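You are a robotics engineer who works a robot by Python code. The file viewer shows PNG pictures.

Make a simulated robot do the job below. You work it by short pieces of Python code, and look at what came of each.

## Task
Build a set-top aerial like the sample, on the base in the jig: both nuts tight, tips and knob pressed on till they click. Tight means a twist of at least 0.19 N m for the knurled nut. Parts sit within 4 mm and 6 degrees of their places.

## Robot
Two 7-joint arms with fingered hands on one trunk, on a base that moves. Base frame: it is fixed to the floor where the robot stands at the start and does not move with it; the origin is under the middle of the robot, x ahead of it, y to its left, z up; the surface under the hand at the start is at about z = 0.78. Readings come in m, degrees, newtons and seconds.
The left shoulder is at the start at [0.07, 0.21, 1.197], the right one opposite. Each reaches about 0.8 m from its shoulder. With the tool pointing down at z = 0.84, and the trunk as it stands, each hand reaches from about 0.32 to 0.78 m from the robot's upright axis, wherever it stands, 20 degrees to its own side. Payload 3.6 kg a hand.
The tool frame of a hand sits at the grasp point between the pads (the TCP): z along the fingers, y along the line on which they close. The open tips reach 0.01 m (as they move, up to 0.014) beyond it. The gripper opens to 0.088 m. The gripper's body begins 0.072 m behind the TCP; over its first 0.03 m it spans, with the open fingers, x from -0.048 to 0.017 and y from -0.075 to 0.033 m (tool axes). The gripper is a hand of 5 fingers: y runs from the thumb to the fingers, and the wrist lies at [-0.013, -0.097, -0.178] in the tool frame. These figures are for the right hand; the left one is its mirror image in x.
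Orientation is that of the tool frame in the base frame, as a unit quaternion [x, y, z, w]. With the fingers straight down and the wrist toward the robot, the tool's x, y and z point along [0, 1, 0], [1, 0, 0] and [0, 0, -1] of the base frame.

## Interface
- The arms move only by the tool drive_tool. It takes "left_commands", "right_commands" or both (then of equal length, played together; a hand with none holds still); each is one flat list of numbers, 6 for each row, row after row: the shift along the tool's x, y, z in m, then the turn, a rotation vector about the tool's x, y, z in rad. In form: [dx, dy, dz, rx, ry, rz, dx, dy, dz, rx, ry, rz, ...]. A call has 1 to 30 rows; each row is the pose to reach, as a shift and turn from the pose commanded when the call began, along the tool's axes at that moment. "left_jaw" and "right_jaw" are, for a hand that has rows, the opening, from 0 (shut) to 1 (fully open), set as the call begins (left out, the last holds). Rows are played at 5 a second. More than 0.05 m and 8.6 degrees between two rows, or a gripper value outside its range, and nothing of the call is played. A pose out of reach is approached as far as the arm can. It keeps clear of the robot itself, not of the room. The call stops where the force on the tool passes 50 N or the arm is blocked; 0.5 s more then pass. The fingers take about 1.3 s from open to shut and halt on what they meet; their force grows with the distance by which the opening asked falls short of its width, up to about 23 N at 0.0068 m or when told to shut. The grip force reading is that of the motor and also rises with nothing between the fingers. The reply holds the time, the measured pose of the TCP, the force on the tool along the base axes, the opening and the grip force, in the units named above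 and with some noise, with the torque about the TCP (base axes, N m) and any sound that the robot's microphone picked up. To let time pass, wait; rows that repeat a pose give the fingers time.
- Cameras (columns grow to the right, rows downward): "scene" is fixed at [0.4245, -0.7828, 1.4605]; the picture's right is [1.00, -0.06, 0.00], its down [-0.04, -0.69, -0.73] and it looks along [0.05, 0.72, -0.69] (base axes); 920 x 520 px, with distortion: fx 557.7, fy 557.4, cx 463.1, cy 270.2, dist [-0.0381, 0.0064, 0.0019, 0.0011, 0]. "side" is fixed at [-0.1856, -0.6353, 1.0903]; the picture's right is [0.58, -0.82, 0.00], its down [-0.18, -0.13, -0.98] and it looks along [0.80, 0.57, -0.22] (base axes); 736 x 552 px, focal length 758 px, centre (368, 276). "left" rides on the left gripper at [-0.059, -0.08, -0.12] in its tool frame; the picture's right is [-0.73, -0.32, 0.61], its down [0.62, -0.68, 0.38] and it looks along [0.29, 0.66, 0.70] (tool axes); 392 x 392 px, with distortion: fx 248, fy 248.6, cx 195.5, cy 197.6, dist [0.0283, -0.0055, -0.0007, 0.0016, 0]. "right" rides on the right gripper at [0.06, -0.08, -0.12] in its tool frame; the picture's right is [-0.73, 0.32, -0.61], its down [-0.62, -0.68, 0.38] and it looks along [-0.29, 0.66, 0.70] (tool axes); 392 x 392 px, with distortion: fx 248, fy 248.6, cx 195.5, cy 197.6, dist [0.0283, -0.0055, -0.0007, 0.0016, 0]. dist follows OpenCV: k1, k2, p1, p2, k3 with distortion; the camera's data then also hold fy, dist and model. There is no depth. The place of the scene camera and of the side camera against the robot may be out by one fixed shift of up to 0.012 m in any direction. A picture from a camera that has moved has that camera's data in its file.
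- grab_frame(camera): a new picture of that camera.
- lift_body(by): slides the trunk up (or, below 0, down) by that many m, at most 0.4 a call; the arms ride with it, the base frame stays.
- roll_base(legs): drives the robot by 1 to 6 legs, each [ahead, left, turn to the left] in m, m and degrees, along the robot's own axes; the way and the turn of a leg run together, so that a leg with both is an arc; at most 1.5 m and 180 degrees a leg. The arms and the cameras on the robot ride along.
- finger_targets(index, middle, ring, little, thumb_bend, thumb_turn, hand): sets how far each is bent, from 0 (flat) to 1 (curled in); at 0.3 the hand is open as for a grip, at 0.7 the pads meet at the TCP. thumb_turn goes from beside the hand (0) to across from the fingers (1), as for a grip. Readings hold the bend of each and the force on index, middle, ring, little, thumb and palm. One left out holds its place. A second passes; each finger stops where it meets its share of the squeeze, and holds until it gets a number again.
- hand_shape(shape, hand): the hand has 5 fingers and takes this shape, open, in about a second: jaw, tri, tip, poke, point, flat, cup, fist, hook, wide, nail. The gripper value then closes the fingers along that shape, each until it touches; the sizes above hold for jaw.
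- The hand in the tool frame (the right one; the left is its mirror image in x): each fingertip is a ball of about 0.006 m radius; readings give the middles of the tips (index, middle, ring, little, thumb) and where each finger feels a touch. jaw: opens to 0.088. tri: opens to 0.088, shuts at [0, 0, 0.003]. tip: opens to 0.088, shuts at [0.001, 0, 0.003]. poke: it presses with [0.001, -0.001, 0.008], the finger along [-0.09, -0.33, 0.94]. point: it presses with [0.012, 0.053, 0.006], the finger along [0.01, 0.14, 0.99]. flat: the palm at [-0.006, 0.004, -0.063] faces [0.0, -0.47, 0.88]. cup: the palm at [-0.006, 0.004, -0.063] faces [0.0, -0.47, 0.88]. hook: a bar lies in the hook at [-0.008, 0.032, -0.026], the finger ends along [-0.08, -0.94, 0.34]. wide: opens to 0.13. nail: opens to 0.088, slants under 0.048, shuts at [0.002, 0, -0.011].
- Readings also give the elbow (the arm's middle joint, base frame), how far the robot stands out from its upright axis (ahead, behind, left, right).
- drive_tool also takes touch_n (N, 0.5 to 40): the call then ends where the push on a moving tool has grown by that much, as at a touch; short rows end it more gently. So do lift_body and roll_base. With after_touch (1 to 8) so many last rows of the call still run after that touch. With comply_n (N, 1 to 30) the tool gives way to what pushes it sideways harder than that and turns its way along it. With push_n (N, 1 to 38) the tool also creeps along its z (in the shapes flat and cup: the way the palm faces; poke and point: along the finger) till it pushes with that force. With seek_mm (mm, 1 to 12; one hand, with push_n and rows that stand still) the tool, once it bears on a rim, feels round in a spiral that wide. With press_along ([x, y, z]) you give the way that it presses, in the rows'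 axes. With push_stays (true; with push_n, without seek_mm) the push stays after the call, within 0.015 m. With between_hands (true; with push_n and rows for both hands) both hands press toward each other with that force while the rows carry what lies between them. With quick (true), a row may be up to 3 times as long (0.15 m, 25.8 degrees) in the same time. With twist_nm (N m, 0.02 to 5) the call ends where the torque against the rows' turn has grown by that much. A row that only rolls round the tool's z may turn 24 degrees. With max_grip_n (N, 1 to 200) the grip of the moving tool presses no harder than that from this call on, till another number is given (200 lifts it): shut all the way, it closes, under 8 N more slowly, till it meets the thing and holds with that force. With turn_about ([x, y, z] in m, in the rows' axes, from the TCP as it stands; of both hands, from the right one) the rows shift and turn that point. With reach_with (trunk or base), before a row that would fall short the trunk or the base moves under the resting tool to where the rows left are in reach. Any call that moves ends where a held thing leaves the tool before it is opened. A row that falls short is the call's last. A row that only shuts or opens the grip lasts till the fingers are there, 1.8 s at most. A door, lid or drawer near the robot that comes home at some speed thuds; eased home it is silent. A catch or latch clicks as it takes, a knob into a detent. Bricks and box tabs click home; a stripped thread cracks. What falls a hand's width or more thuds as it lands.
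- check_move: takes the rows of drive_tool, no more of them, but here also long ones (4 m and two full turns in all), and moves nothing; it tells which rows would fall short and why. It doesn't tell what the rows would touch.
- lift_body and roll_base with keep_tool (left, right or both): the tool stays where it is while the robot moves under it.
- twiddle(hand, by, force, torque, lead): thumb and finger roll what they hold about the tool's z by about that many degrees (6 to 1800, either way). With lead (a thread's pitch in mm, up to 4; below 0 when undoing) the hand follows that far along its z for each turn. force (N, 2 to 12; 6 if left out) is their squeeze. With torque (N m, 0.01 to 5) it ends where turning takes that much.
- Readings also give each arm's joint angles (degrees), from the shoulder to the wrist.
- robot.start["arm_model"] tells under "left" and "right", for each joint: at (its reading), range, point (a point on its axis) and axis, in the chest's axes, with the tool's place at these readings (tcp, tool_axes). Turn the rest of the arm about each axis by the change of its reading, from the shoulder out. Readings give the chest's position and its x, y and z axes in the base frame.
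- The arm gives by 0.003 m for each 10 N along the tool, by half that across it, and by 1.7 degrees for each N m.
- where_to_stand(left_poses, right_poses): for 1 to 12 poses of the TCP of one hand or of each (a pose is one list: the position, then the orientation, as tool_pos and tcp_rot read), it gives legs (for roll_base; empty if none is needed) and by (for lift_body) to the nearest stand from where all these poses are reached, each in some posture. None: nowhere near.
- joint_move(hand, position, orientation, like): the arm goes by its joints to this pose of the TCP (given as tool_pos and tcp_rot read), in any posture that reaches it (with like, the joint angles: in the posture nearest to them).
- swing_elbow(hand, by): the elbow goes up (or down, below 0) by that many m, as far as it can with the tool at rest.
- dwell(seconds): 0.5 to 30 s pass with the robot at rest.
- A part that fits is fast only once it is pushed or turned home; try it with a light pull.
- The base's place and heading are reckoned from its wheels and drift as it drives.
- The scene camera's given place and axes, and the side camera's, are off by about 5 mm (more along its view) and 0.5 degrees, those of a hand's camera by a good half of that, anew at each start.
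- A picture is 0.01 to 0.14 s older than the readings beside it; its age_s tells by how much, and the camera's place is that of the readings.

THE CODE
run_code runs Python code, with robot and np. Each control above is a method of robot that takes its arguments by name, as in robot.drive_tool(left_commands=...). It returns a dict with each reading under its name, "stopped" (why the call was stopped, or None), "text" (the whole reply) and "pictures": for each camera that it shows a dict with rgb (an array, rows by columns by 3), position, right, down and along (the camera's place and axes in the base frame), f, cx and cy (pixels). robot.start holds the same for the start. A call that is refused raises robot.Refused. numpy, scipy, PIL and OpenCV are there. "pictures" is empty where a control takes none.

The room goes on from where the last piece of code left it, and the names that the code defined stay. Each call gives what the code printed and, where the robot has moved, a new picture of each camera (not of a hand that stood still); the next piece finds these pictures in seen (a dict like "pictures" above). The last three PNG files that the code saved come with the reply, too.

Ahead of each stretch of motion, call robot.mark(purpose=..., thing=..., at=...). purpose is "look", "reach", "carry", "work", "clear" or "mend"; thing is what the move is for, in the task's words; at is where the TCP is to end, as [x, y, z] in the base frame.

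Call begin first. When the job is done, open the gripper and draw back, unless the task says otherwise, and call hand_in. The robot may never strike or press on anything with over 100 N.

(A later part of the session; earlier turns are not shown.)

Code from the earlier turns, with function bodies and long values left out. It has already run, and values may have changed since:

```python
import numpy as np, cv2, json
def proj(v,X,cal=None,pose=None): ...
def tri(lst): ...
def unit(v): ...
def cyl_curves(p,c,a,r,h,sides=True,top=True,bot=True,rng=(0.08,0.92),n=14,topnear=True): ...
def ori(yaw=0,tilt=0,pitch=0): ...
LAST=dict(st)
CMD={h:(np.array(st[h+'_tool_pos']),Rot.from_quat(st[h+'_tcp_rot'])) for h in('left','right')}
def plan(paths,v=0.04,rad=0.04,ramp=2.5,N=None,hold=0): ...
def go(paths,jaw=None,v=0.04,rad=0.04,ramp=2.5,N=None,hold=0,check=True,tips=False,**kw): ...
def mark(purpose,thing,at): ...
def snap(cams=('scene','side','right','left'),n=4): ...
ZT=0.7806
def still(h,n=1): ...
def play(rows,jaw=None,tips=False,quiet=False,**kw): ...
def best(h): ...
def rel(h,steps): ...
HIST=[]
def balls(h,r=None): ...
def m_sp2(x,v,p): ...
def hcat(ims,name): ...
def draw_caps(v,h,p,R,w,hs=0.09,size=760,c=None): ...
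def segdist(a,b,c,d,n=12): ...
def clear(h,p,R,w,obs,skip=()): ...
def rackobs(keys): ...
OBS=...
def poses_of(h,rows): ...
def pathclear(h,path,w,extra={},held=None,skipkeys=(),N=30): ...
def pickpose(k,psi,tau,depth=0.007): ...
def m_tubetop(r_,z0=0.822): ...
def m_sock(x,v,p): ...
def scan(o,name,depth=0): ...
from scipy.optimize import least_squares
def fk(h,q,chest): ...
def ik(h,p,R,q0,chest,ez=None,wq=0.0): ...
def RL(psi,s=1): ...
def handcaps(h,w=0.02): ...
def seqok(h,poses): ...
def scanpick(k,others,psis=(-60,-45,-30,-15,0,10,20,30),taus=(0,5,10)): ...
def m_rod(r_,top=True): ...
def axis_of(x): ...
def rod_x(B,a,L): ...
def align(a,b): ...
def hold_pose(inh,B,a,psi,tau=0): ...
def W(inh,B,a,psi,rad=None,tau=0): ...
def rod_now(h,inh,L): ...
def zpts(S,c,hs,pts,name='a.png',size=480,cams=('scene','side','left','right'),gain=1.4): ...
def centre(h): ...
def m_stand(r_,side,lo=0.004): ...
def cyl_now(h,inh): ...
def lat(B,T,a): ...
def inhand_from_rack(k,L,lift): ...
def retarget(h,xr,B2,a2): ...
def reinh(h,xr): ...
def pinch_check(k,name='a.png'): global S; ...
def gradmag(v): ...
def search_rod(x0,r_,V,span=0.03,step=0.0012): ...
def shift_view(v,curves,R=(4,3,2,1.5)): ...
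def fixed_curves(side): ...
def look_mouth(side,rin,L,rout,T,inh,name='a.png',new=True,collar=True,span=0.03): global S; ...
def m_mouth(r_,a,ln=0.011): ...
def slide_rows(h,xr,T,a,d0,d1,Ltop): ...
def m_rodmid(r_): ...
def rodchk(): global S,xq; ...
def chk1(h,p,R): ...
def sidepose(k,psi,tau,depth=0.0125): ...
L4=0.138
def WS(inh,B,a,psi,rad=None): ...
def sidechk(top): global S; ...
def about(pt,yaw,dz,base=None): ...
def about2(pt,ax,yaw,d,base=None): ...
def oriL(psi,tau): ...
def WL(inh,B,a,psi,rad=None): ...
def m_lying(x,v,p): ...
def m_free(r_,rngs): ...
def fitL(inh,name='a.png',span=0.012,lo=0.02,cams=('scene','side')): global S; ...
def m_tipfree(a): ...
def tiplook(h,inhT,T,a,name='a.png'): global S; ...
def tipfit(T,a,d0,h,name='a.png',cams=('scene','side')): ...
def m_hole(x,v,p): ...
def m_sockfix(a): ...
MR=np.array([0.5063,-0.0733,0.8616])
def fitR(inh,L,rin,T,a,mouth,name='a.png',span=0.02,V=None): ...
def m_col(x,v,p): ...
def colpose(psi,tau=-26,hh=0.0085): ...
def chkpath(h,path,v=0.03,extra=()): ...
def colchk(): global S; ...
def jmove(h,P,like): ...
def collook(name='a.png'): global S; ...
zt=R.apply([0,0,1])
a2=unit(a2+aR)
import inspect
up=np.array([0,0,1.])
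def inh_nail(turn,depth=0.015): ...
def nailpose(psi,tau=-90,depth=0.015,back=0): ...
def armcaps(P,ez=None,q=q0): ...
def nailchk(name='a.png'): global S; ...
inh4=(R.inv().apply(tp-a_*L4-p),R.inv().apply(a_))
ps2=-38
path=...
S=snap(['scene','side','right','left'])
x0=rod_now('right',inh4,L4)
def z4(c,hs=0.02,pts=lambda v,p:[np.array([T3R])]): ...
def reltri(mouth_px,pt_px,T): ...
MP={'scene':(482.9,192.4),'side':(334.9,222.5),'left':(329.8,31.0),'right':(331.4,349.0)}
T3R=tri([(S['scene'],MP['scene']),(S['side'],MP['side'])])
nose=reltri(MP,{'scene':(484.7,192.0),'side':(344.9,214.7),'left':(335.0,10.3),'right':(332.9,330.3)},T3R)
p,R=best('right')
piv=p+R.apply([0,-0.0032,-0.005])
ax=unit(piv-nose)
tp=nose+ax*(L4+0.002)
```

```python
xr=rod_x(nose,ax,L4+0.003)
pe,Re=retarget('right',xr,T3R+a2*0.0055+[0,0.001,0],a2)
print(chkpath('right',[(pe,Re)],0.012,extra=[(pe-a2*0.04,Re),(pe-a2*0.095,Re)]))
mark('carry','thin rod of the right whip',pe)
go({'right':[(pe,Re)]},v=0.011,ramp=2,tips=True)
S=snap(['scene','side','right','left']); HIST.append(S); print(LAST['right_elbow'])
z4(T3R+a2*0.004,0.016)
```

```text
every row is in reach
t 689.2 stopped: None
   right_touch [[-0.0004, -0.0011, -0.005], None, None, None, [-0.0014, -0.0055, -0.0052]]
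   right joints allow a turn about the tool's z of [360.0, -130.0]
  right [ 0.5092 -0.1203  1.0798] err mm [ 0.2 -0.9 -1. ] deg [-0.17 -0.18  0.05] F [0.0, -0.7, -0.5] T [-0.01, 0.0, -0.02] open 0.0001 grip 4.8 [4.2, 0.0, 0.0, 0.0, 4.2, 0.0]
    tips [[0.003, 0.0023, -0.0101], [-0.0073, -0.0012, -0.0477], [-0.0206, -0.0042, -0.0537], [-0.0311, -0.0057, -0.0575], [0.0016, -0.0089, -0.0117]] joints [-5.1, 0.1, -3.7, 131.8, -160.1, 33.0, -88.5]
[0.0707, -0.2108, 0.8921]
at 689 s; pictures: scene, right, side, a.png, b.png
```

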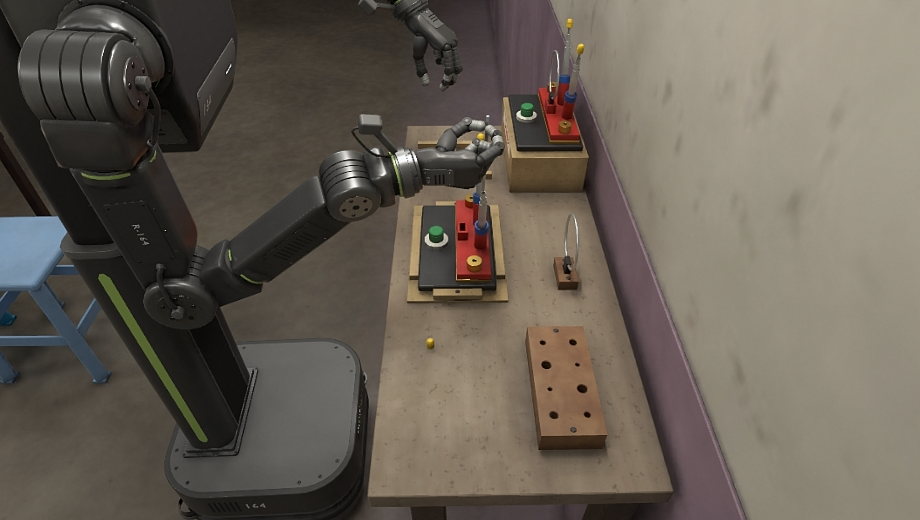

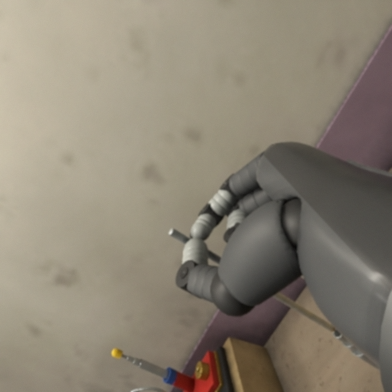

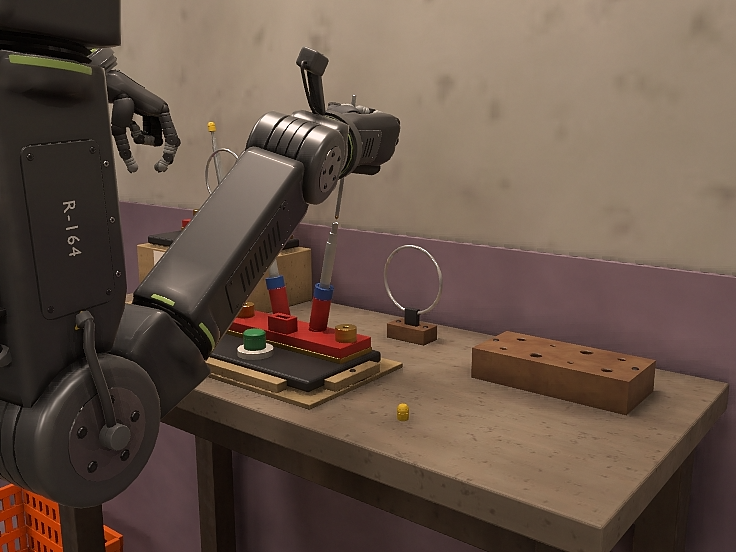

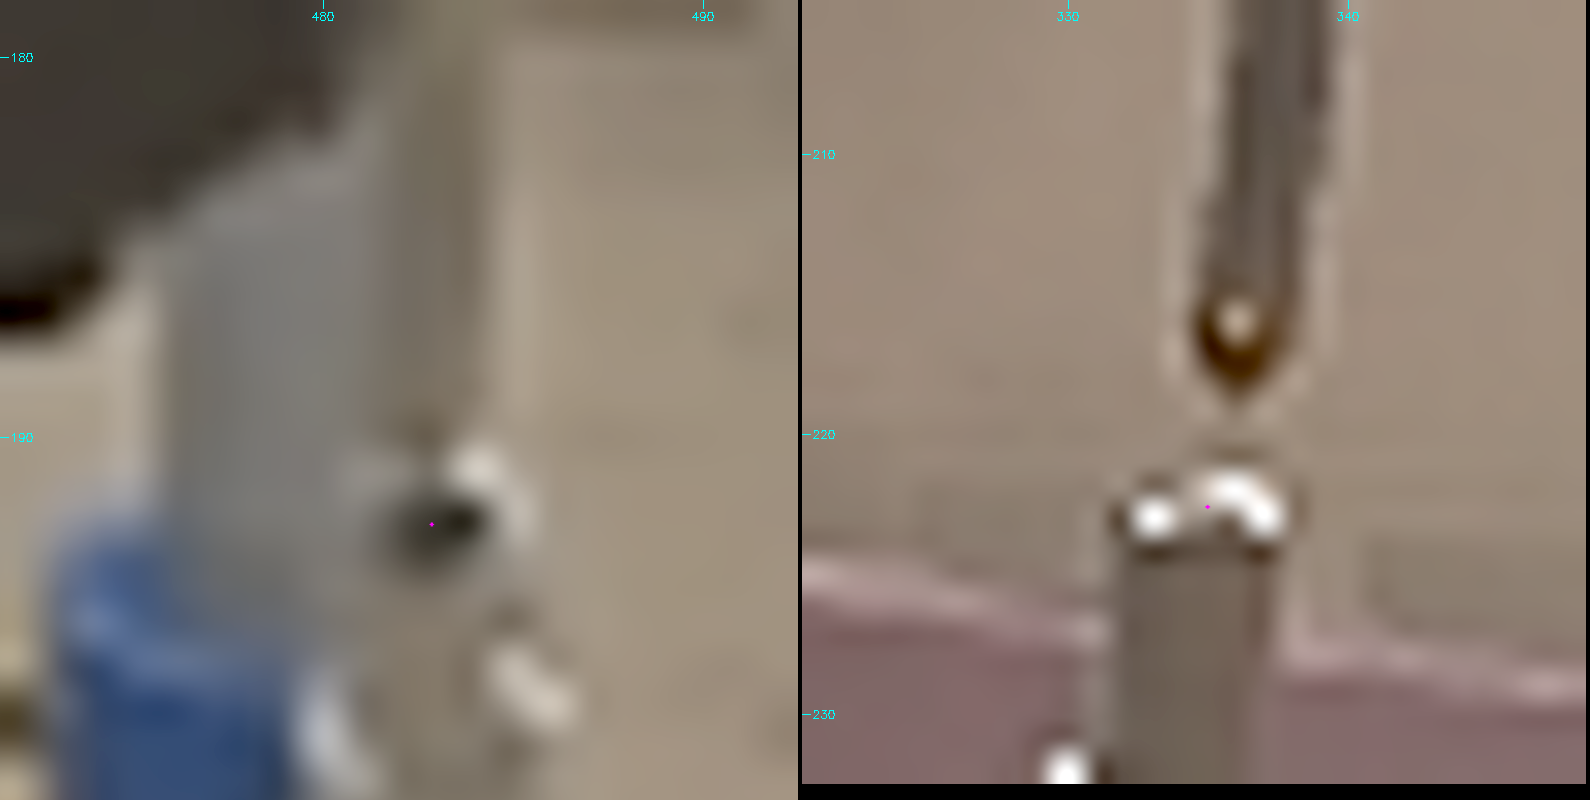

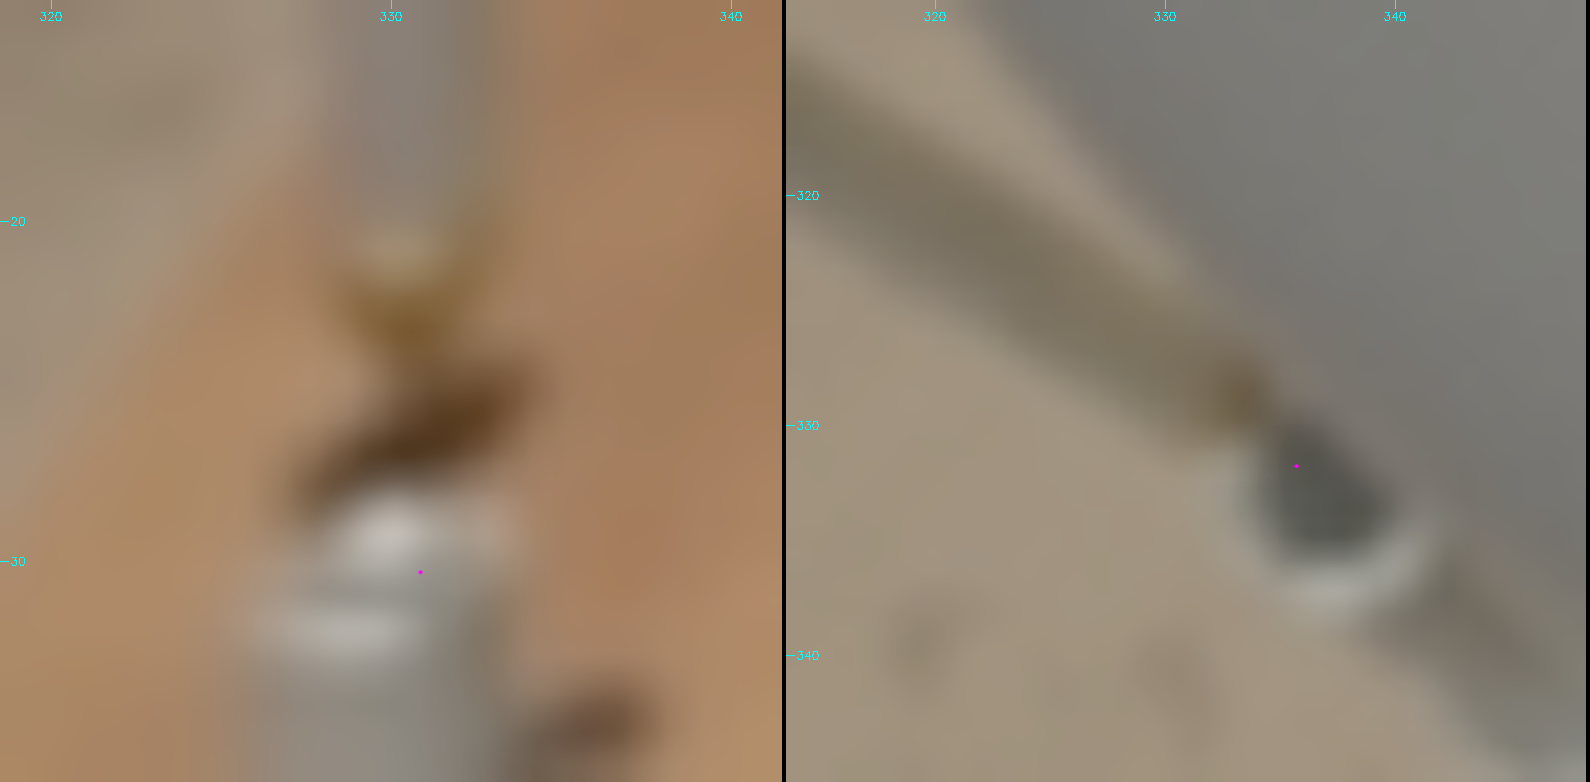

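```python
MP={'scene':(482.9,192.4),'side':(334.9,222.5),'left':(329.7,30.8),'right':(337.0,332.8)}
nose=reltri(MP,{'scene':(482.8,190.0),'side':(336.0,218.8),'left':(330.5,24.5),'right':(334.5,329.8)},T3R); l_,h_=lat(nose,T3R,a2); print(nose,l_,h_)
p,R=best('right'); nose_t=R.inv().apply(nose-p)
tr=-l_*0.7+[0,0.0003,0]; print(tr)
steps=[tr-a2*0.001,tr-a2*0.003,tr-a2*0.005,tr-a2*0.0075,tr-a2*0.010,tr-a2*0.013,tr-a2*0.016]
mark('carry','thin rod of the right whip',CMD['right'][0]+steps[-1])
r=play(rel('right',steps),touch_n=2,tips=True)
S=snap(['scene','side','right','left']); HIST.append(S)
z4(T3R+a2*0.004,0.016)
```

```text
resid px [-0.15  0.69 -0.08 -0.13  0.39  0.22 -0.44 -0.1 ]
[ 0.5041 -0.0971  0.9581] [-0.0007 -0.0011 -0.0002] 0.005055905312867426
[0.0005 0.001  0.0002]
t 691.1 stopped: None
   right_touch [[0.0004, -0.0009, -0.005], None, None, None, [-0.0009, -0.0055, -0.0044]]
   right joints allow a turn about the tool's z of [360.0, -130.0]
  right [ 0.5076 -0.1146  1.0654] err mm [-2.1  0.5  0.1] deg [-0.11 -0.16  0.12] F [-0.1, 0.5, 0.0] T [-0.01, 0.04, 0.01] open 0.0001 grip 5.0 [4.2, 0.0, 0.1, 0.1, 4.1, 0.0]
    tips [[0.003, 0.0023, -0.0101], [-0.0073, -0.0012, -0.0477], [-0.0206, -0.0042, -0.0537], [-0.0311, -0.0057, -0.0575], [0.0019, -0.0095, -0.0116]] joints [-6.7, 0.1, -4.8, 130.0, -160.1, 29.4, -89.4]
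at 691 s; pictures: scene, right, side, a.png, b.png
```

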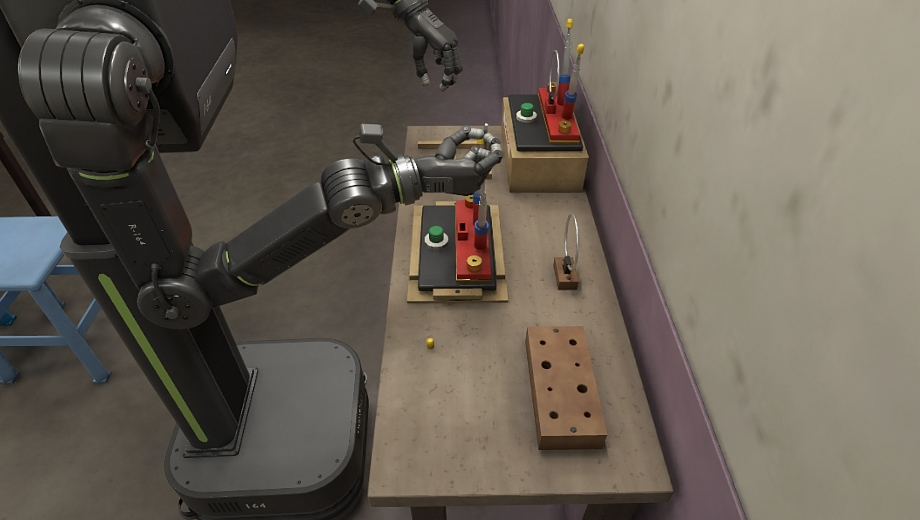

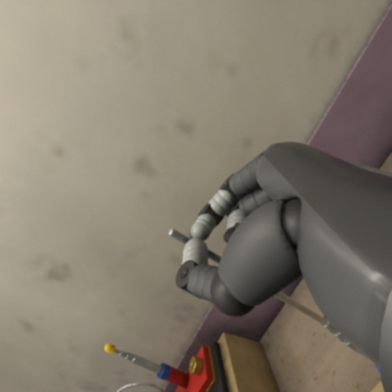

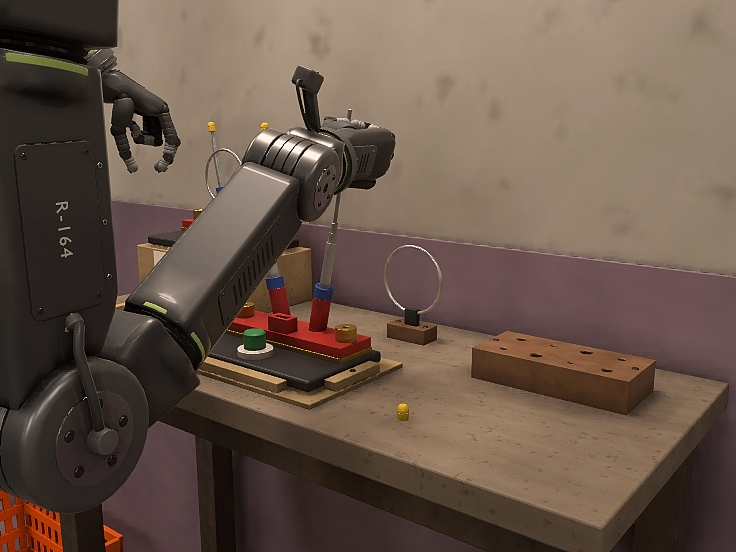

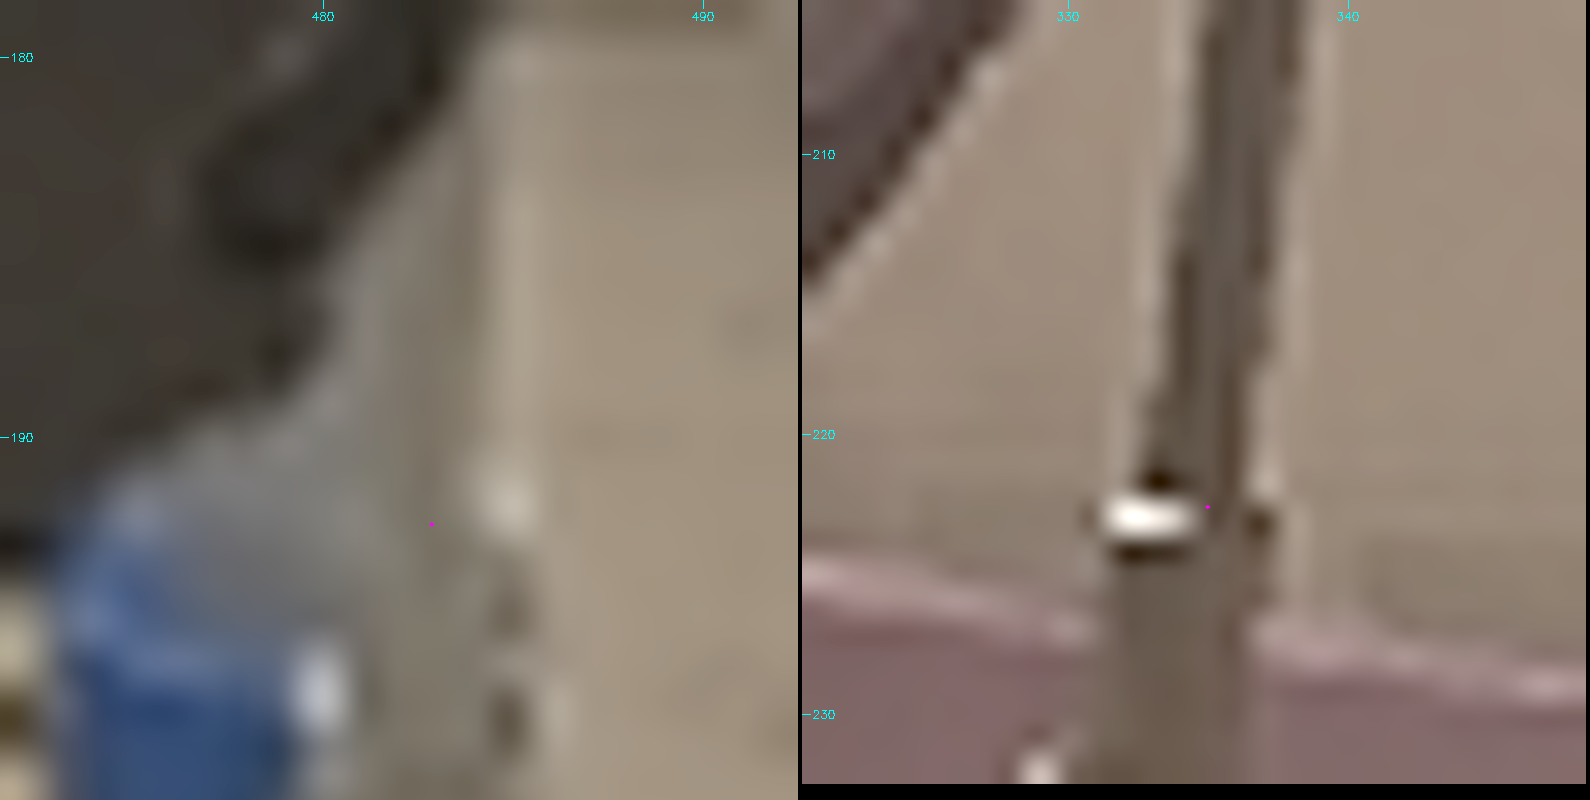

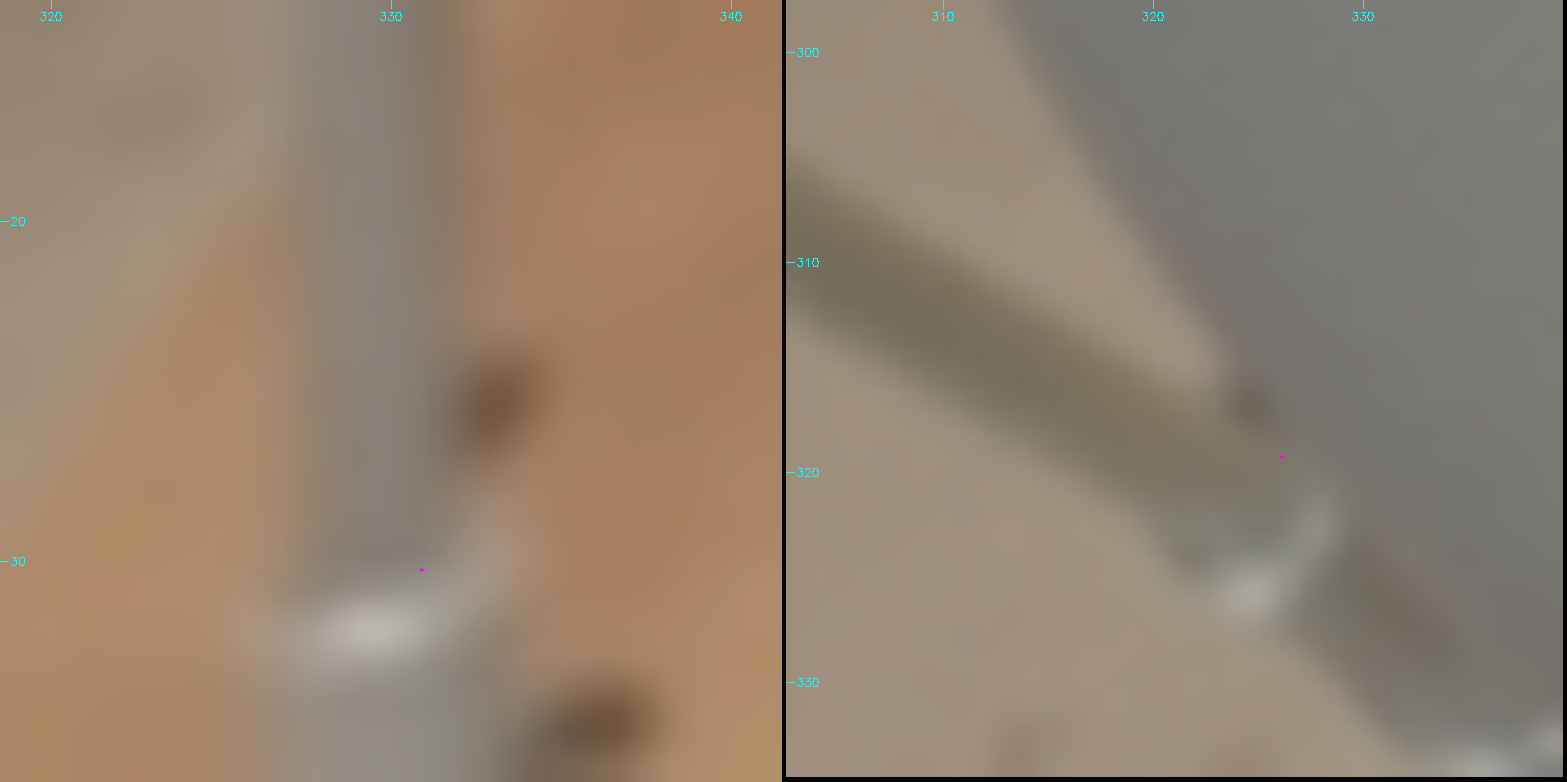

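```python
p,R=best('right'); piv=p+R.apply([0,-0.0032,-0.005])+[0.0007,0.0007,0]; l_,hp=lat(piv,T3R,a2); print(l_,hp)
D=hp-0.021; ds=[0.001,0.003,0.006,0.010]; fs=[0.15,0.35,0.55,0.75]; d=0.010
while d<D-0.010: d+=0.005; ds.append(d); fs.append(1)
while d<D: d+=0.0025; ds.append(d); fs.append(1)
steps=[-l_*f-a2*d for d,f in zip(ds,fs)]; rows=rel('right',steps)
print(len(steps),robot.check_move(right_commands=[float(x) for x in rows['right'].ravel()])['text'].split('\n')[0])
mark('carry','thin rod of the right whip',CMD['right'][0]+steps[-1])
r=play(rows,touch_n=2.5,tips=True)
S=snap(['scene','side','right','left']); HIST.append(S); print(LAST['right_elbow'])
z4(T3R+a2*0.015,0.035)
```

```text
[-0.0003  0.0031  0.0006] 0.11297616747247519
22 every row is in reach
t 695.9 stopped: None
   right_touch [[-0.0002, -0.0017, -0.0047], None, None, None, [-0.0011, -0.0048, -0.0051]]
   right joints allow a turn about the tool's z of [360.0, -120.0]
  right [ 0.5108 -0.0977  0.9736] err mm [-0.3  1.7 -0.5] deg [-0.1   0.03  0.08] F [1.0, -0.1, 0.1] T [0.01, -0.01, 0.04] open 0.0001 grip 5.1 [4.3, 0.1, 0.0, 0.0, 4.2, 0.0]
    tips [[0.003, 0.0023, -0.0101], [-0.0073, -0.0012, -0.0477], [-0.0206, -0.0042, -0.0537], [-0.0311, -0.0057, -0.0575], [0.0019, -0.0095, -0.0116]] joints [-11.3, 2.0, -8.7, 115.6, -147.5, 10.2, -103.7]
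[0.0369, -0.2151, 0.8911]
at 696 s; pictures: scene, right, side, a.png, b.png
```

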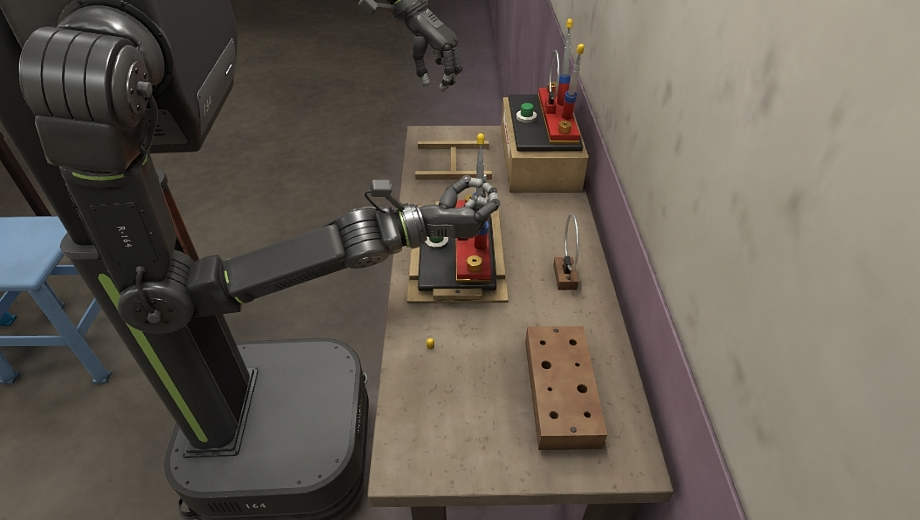

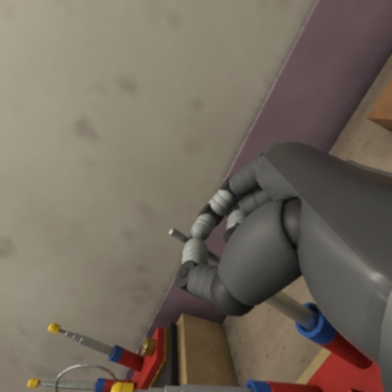

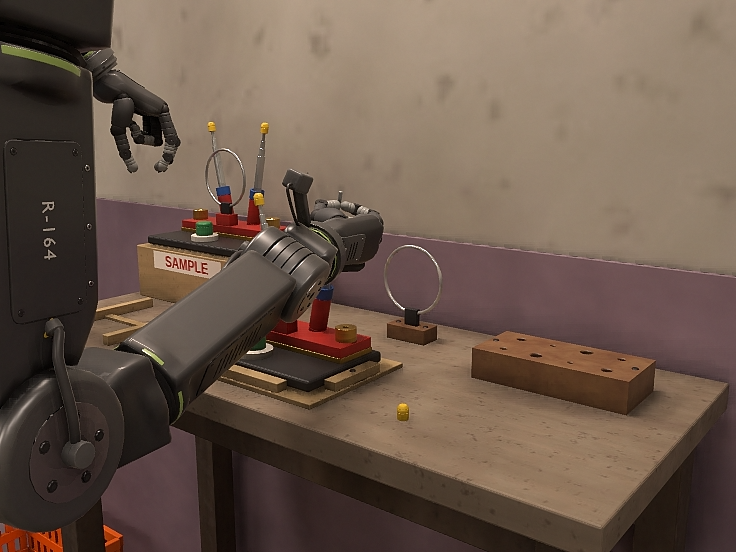

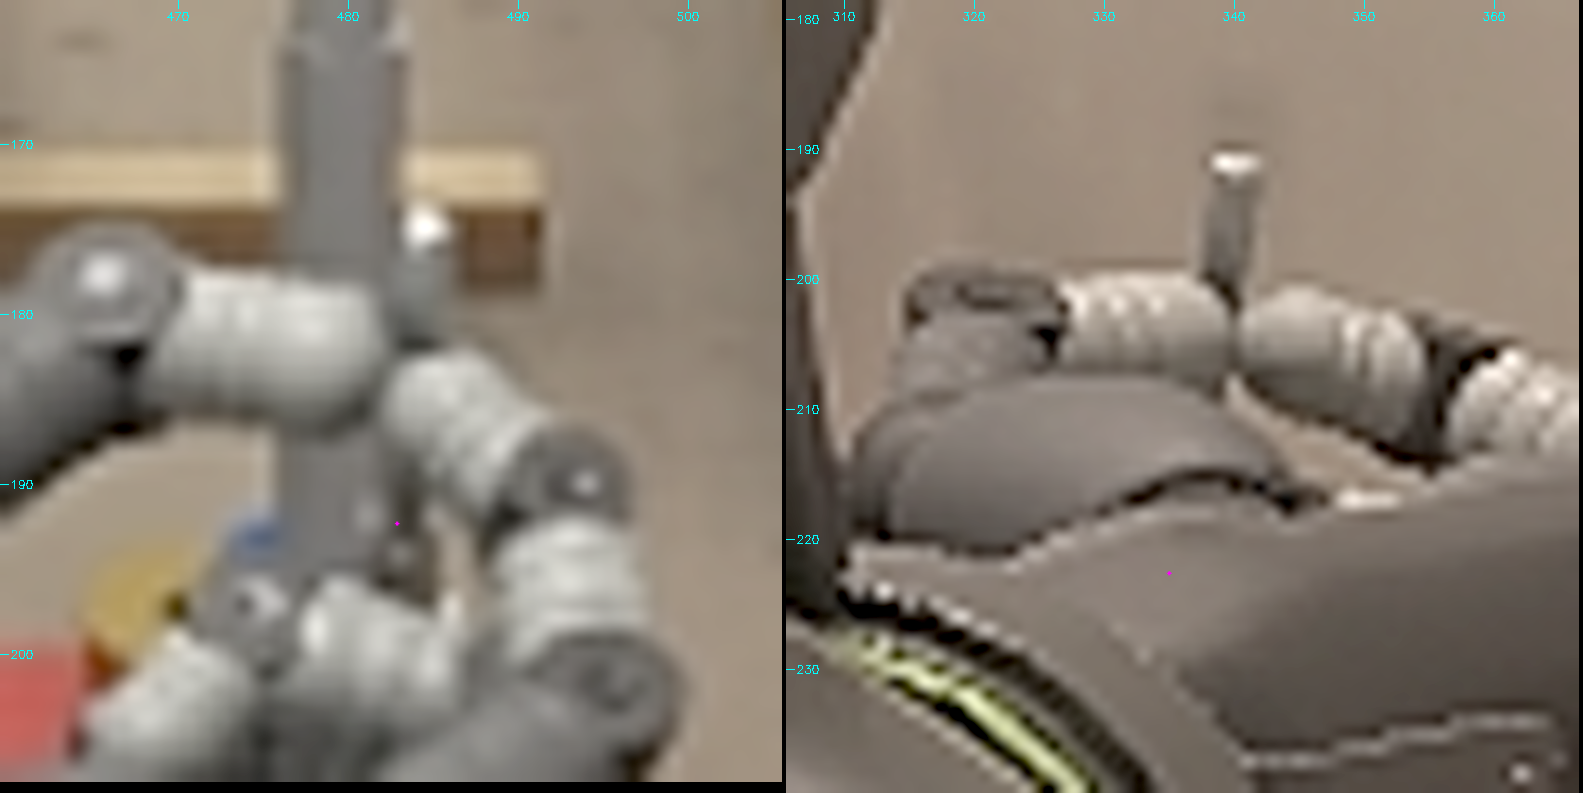

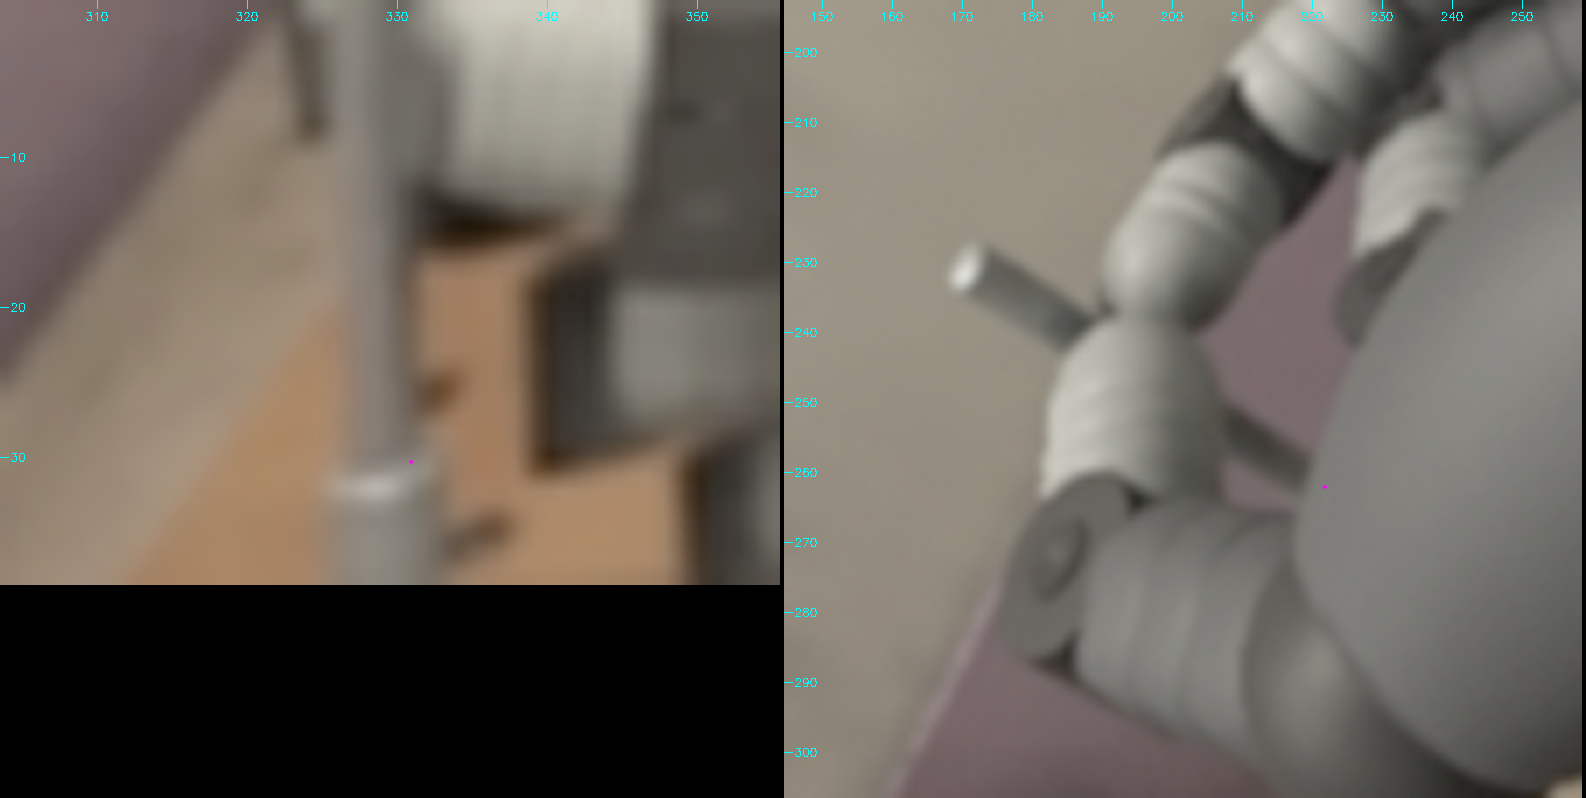

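```python
print(tipR); 
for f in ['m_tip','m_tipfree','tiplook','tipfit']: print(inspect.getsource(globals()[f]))
p,R=CMD['right']; zt=R.apply([0,0,1])
OBS['rodR']=(tuple(MR),tuple(T3R+a2*0.02),0.0062)
for psi in(0,10,20):
    Rt=ori(psi,0); Pt=np.array([tipR[0],tipR[1],0.7905])-Rt.apply([-0.0005,0.0005,0])
    path=[(p-zt*0.035+[0,0,0.004],R,0.025),(np.array([0.44,-0.2,0.95]),ori(psi/2-20,-50),0.07),(Pt+[0,0,0.07],Rt,0.03),(Pt+[0,0,0.035],Rt)]
    print(psi,len(plan({'right':path},v=0.035)['right']),chkpath('right',path,0.035,extra=[(Pt,Rt)])); pathclear('right',path,0.016)
```

```text
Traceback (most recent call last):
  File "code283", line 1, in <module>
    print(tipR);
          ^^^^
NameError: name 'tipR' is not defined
at 696 s; pictures: none, as the robot has not moved
```

```python
tipR=np.array([0.4156,-0.2468])
zpts(S,[*tipR,0.788],0.02,lambda v,p:cyl_curves(p,np.array([*tipR,ZT]),up,0.006,0.015),cams=('scene','side'),size=700,name='a.png')
p,R=CMD['right']; zt=R.apply([0,0,1])
OBS['rodR']=(tuple(MR),tuple(T3R+a2*0.02),0.0062)
for psi in(0,10,20):
    Rt=ori(psi,0); Pt=np.array([tipR[0],tipR[1],0.7905])-Rt.apply([-0.0005,0.0005,0])
    path=[(p-zt*0.035+[0,0,0.004],R,0.025),(np.array([0.44,-0.2,0.95]),ori(psi/2-20,-50),0.07),(Pt+[0,0,0.07],Rt,0.03),(Pt+[0,0,0.035],Rt)]
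    print(psi,len(plan({'right':path},v=0.035)['right']),chkpath('right',path,0.035,extra=[(Pt,Rt)])); pathclear('right',path,0.016)
```

```text
0 23 every row is in reach
clear mm [(np.float64(-3.6), 3, 'rodR', 0), (np.float64(114.8), 2, 'nutR', 29)]
10 23 every row is in reach
clear mm [(np.float64(-3.6), 3, 'rodR', 0), (np.float64(110.0), 2, 'nutR', 29)]
20 24 every row is in reach
clear mm [(np.float64(-3.6), 3, 'rodR', 0), (np.float64(105.8), 2, 'nutR', 29)]
at 696 s; pictures: scene, side, a.png
```

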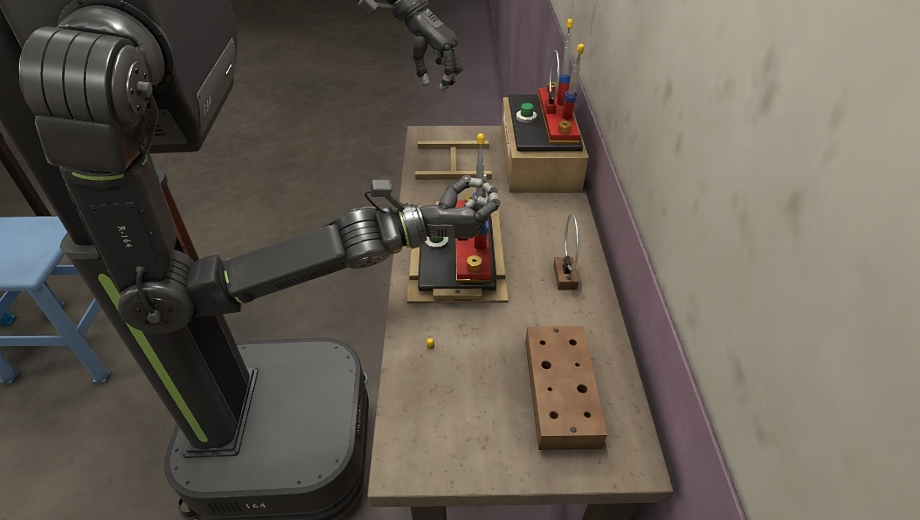

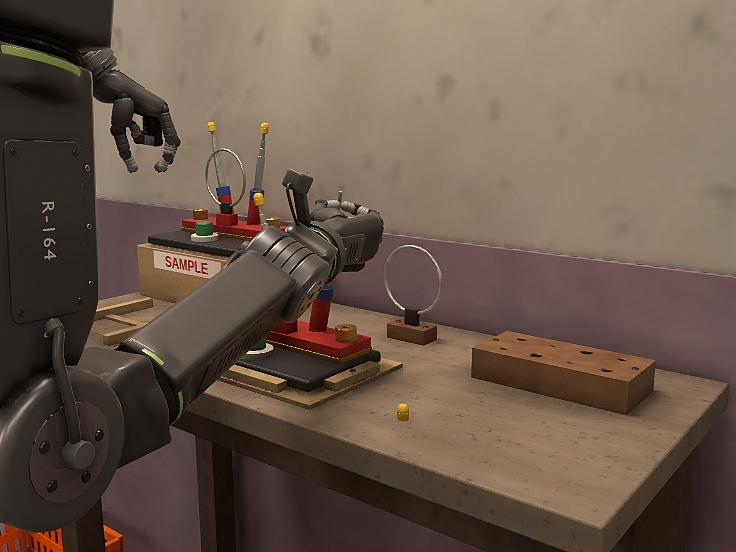

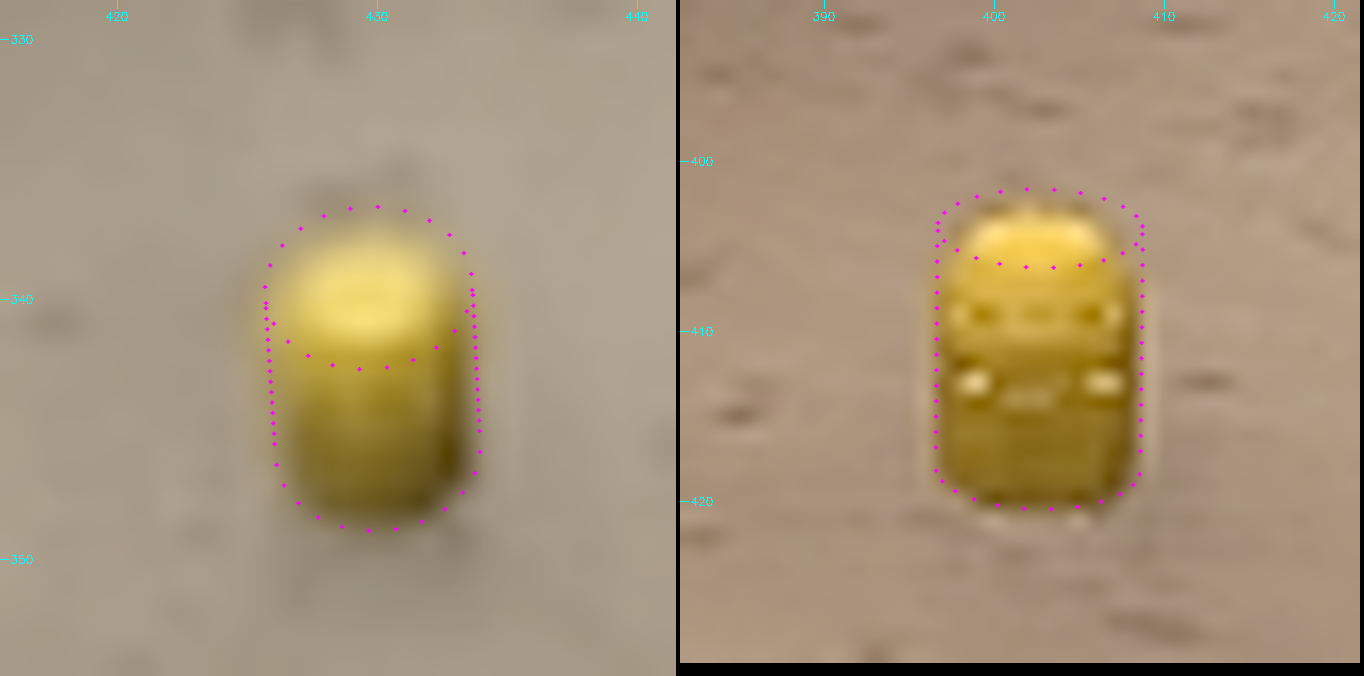

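```python
p,R=CMD['right']; zt=R.apply([0,0,1])
mark('clear','thin rod of the right whip',p-zt*0.035)
r=play(still('right',2),jaw={'right':0.016},tips=True)
S=snap(['scene','side','right','left']); HIST.append(S)
z4(T3R+a2*0.015,0.035)
```

```text
t 697.4 stopped: None
   left_mean force [0.0, -0.08, -0.15]
   right_mean force [0.08, -0.03, -0.07]
   right joints allow a turn about the tool's z of [360.0, -120.0]
  right [ 0.5108 -0.0977  0.9737] err mm [-0.3  1.7 -0.4] deg [-0.1   0.03  0.08] F [-0.2, -1.3, -0.1] T [-0.02, 0.01, 0.01] open 0.0157 grip 0.0 [0.0, 0.0, 0.1, 0.1, 0.0, 0.0]
    tips [[0.002, 0.014, -0.01], [-0.007, -0.0036, -0.0404], [-0.0208, -0.0056, -0.0475], [-0.0304, -0.0075, -0.0525], [0.0027, -0.0146, -0.011]] joints [-11.3, 2.0, -8.7, 115.6, -147.5, 10.3, -103.7]
at 697 s; pictures: scene, right, side, a.png, b.png
```

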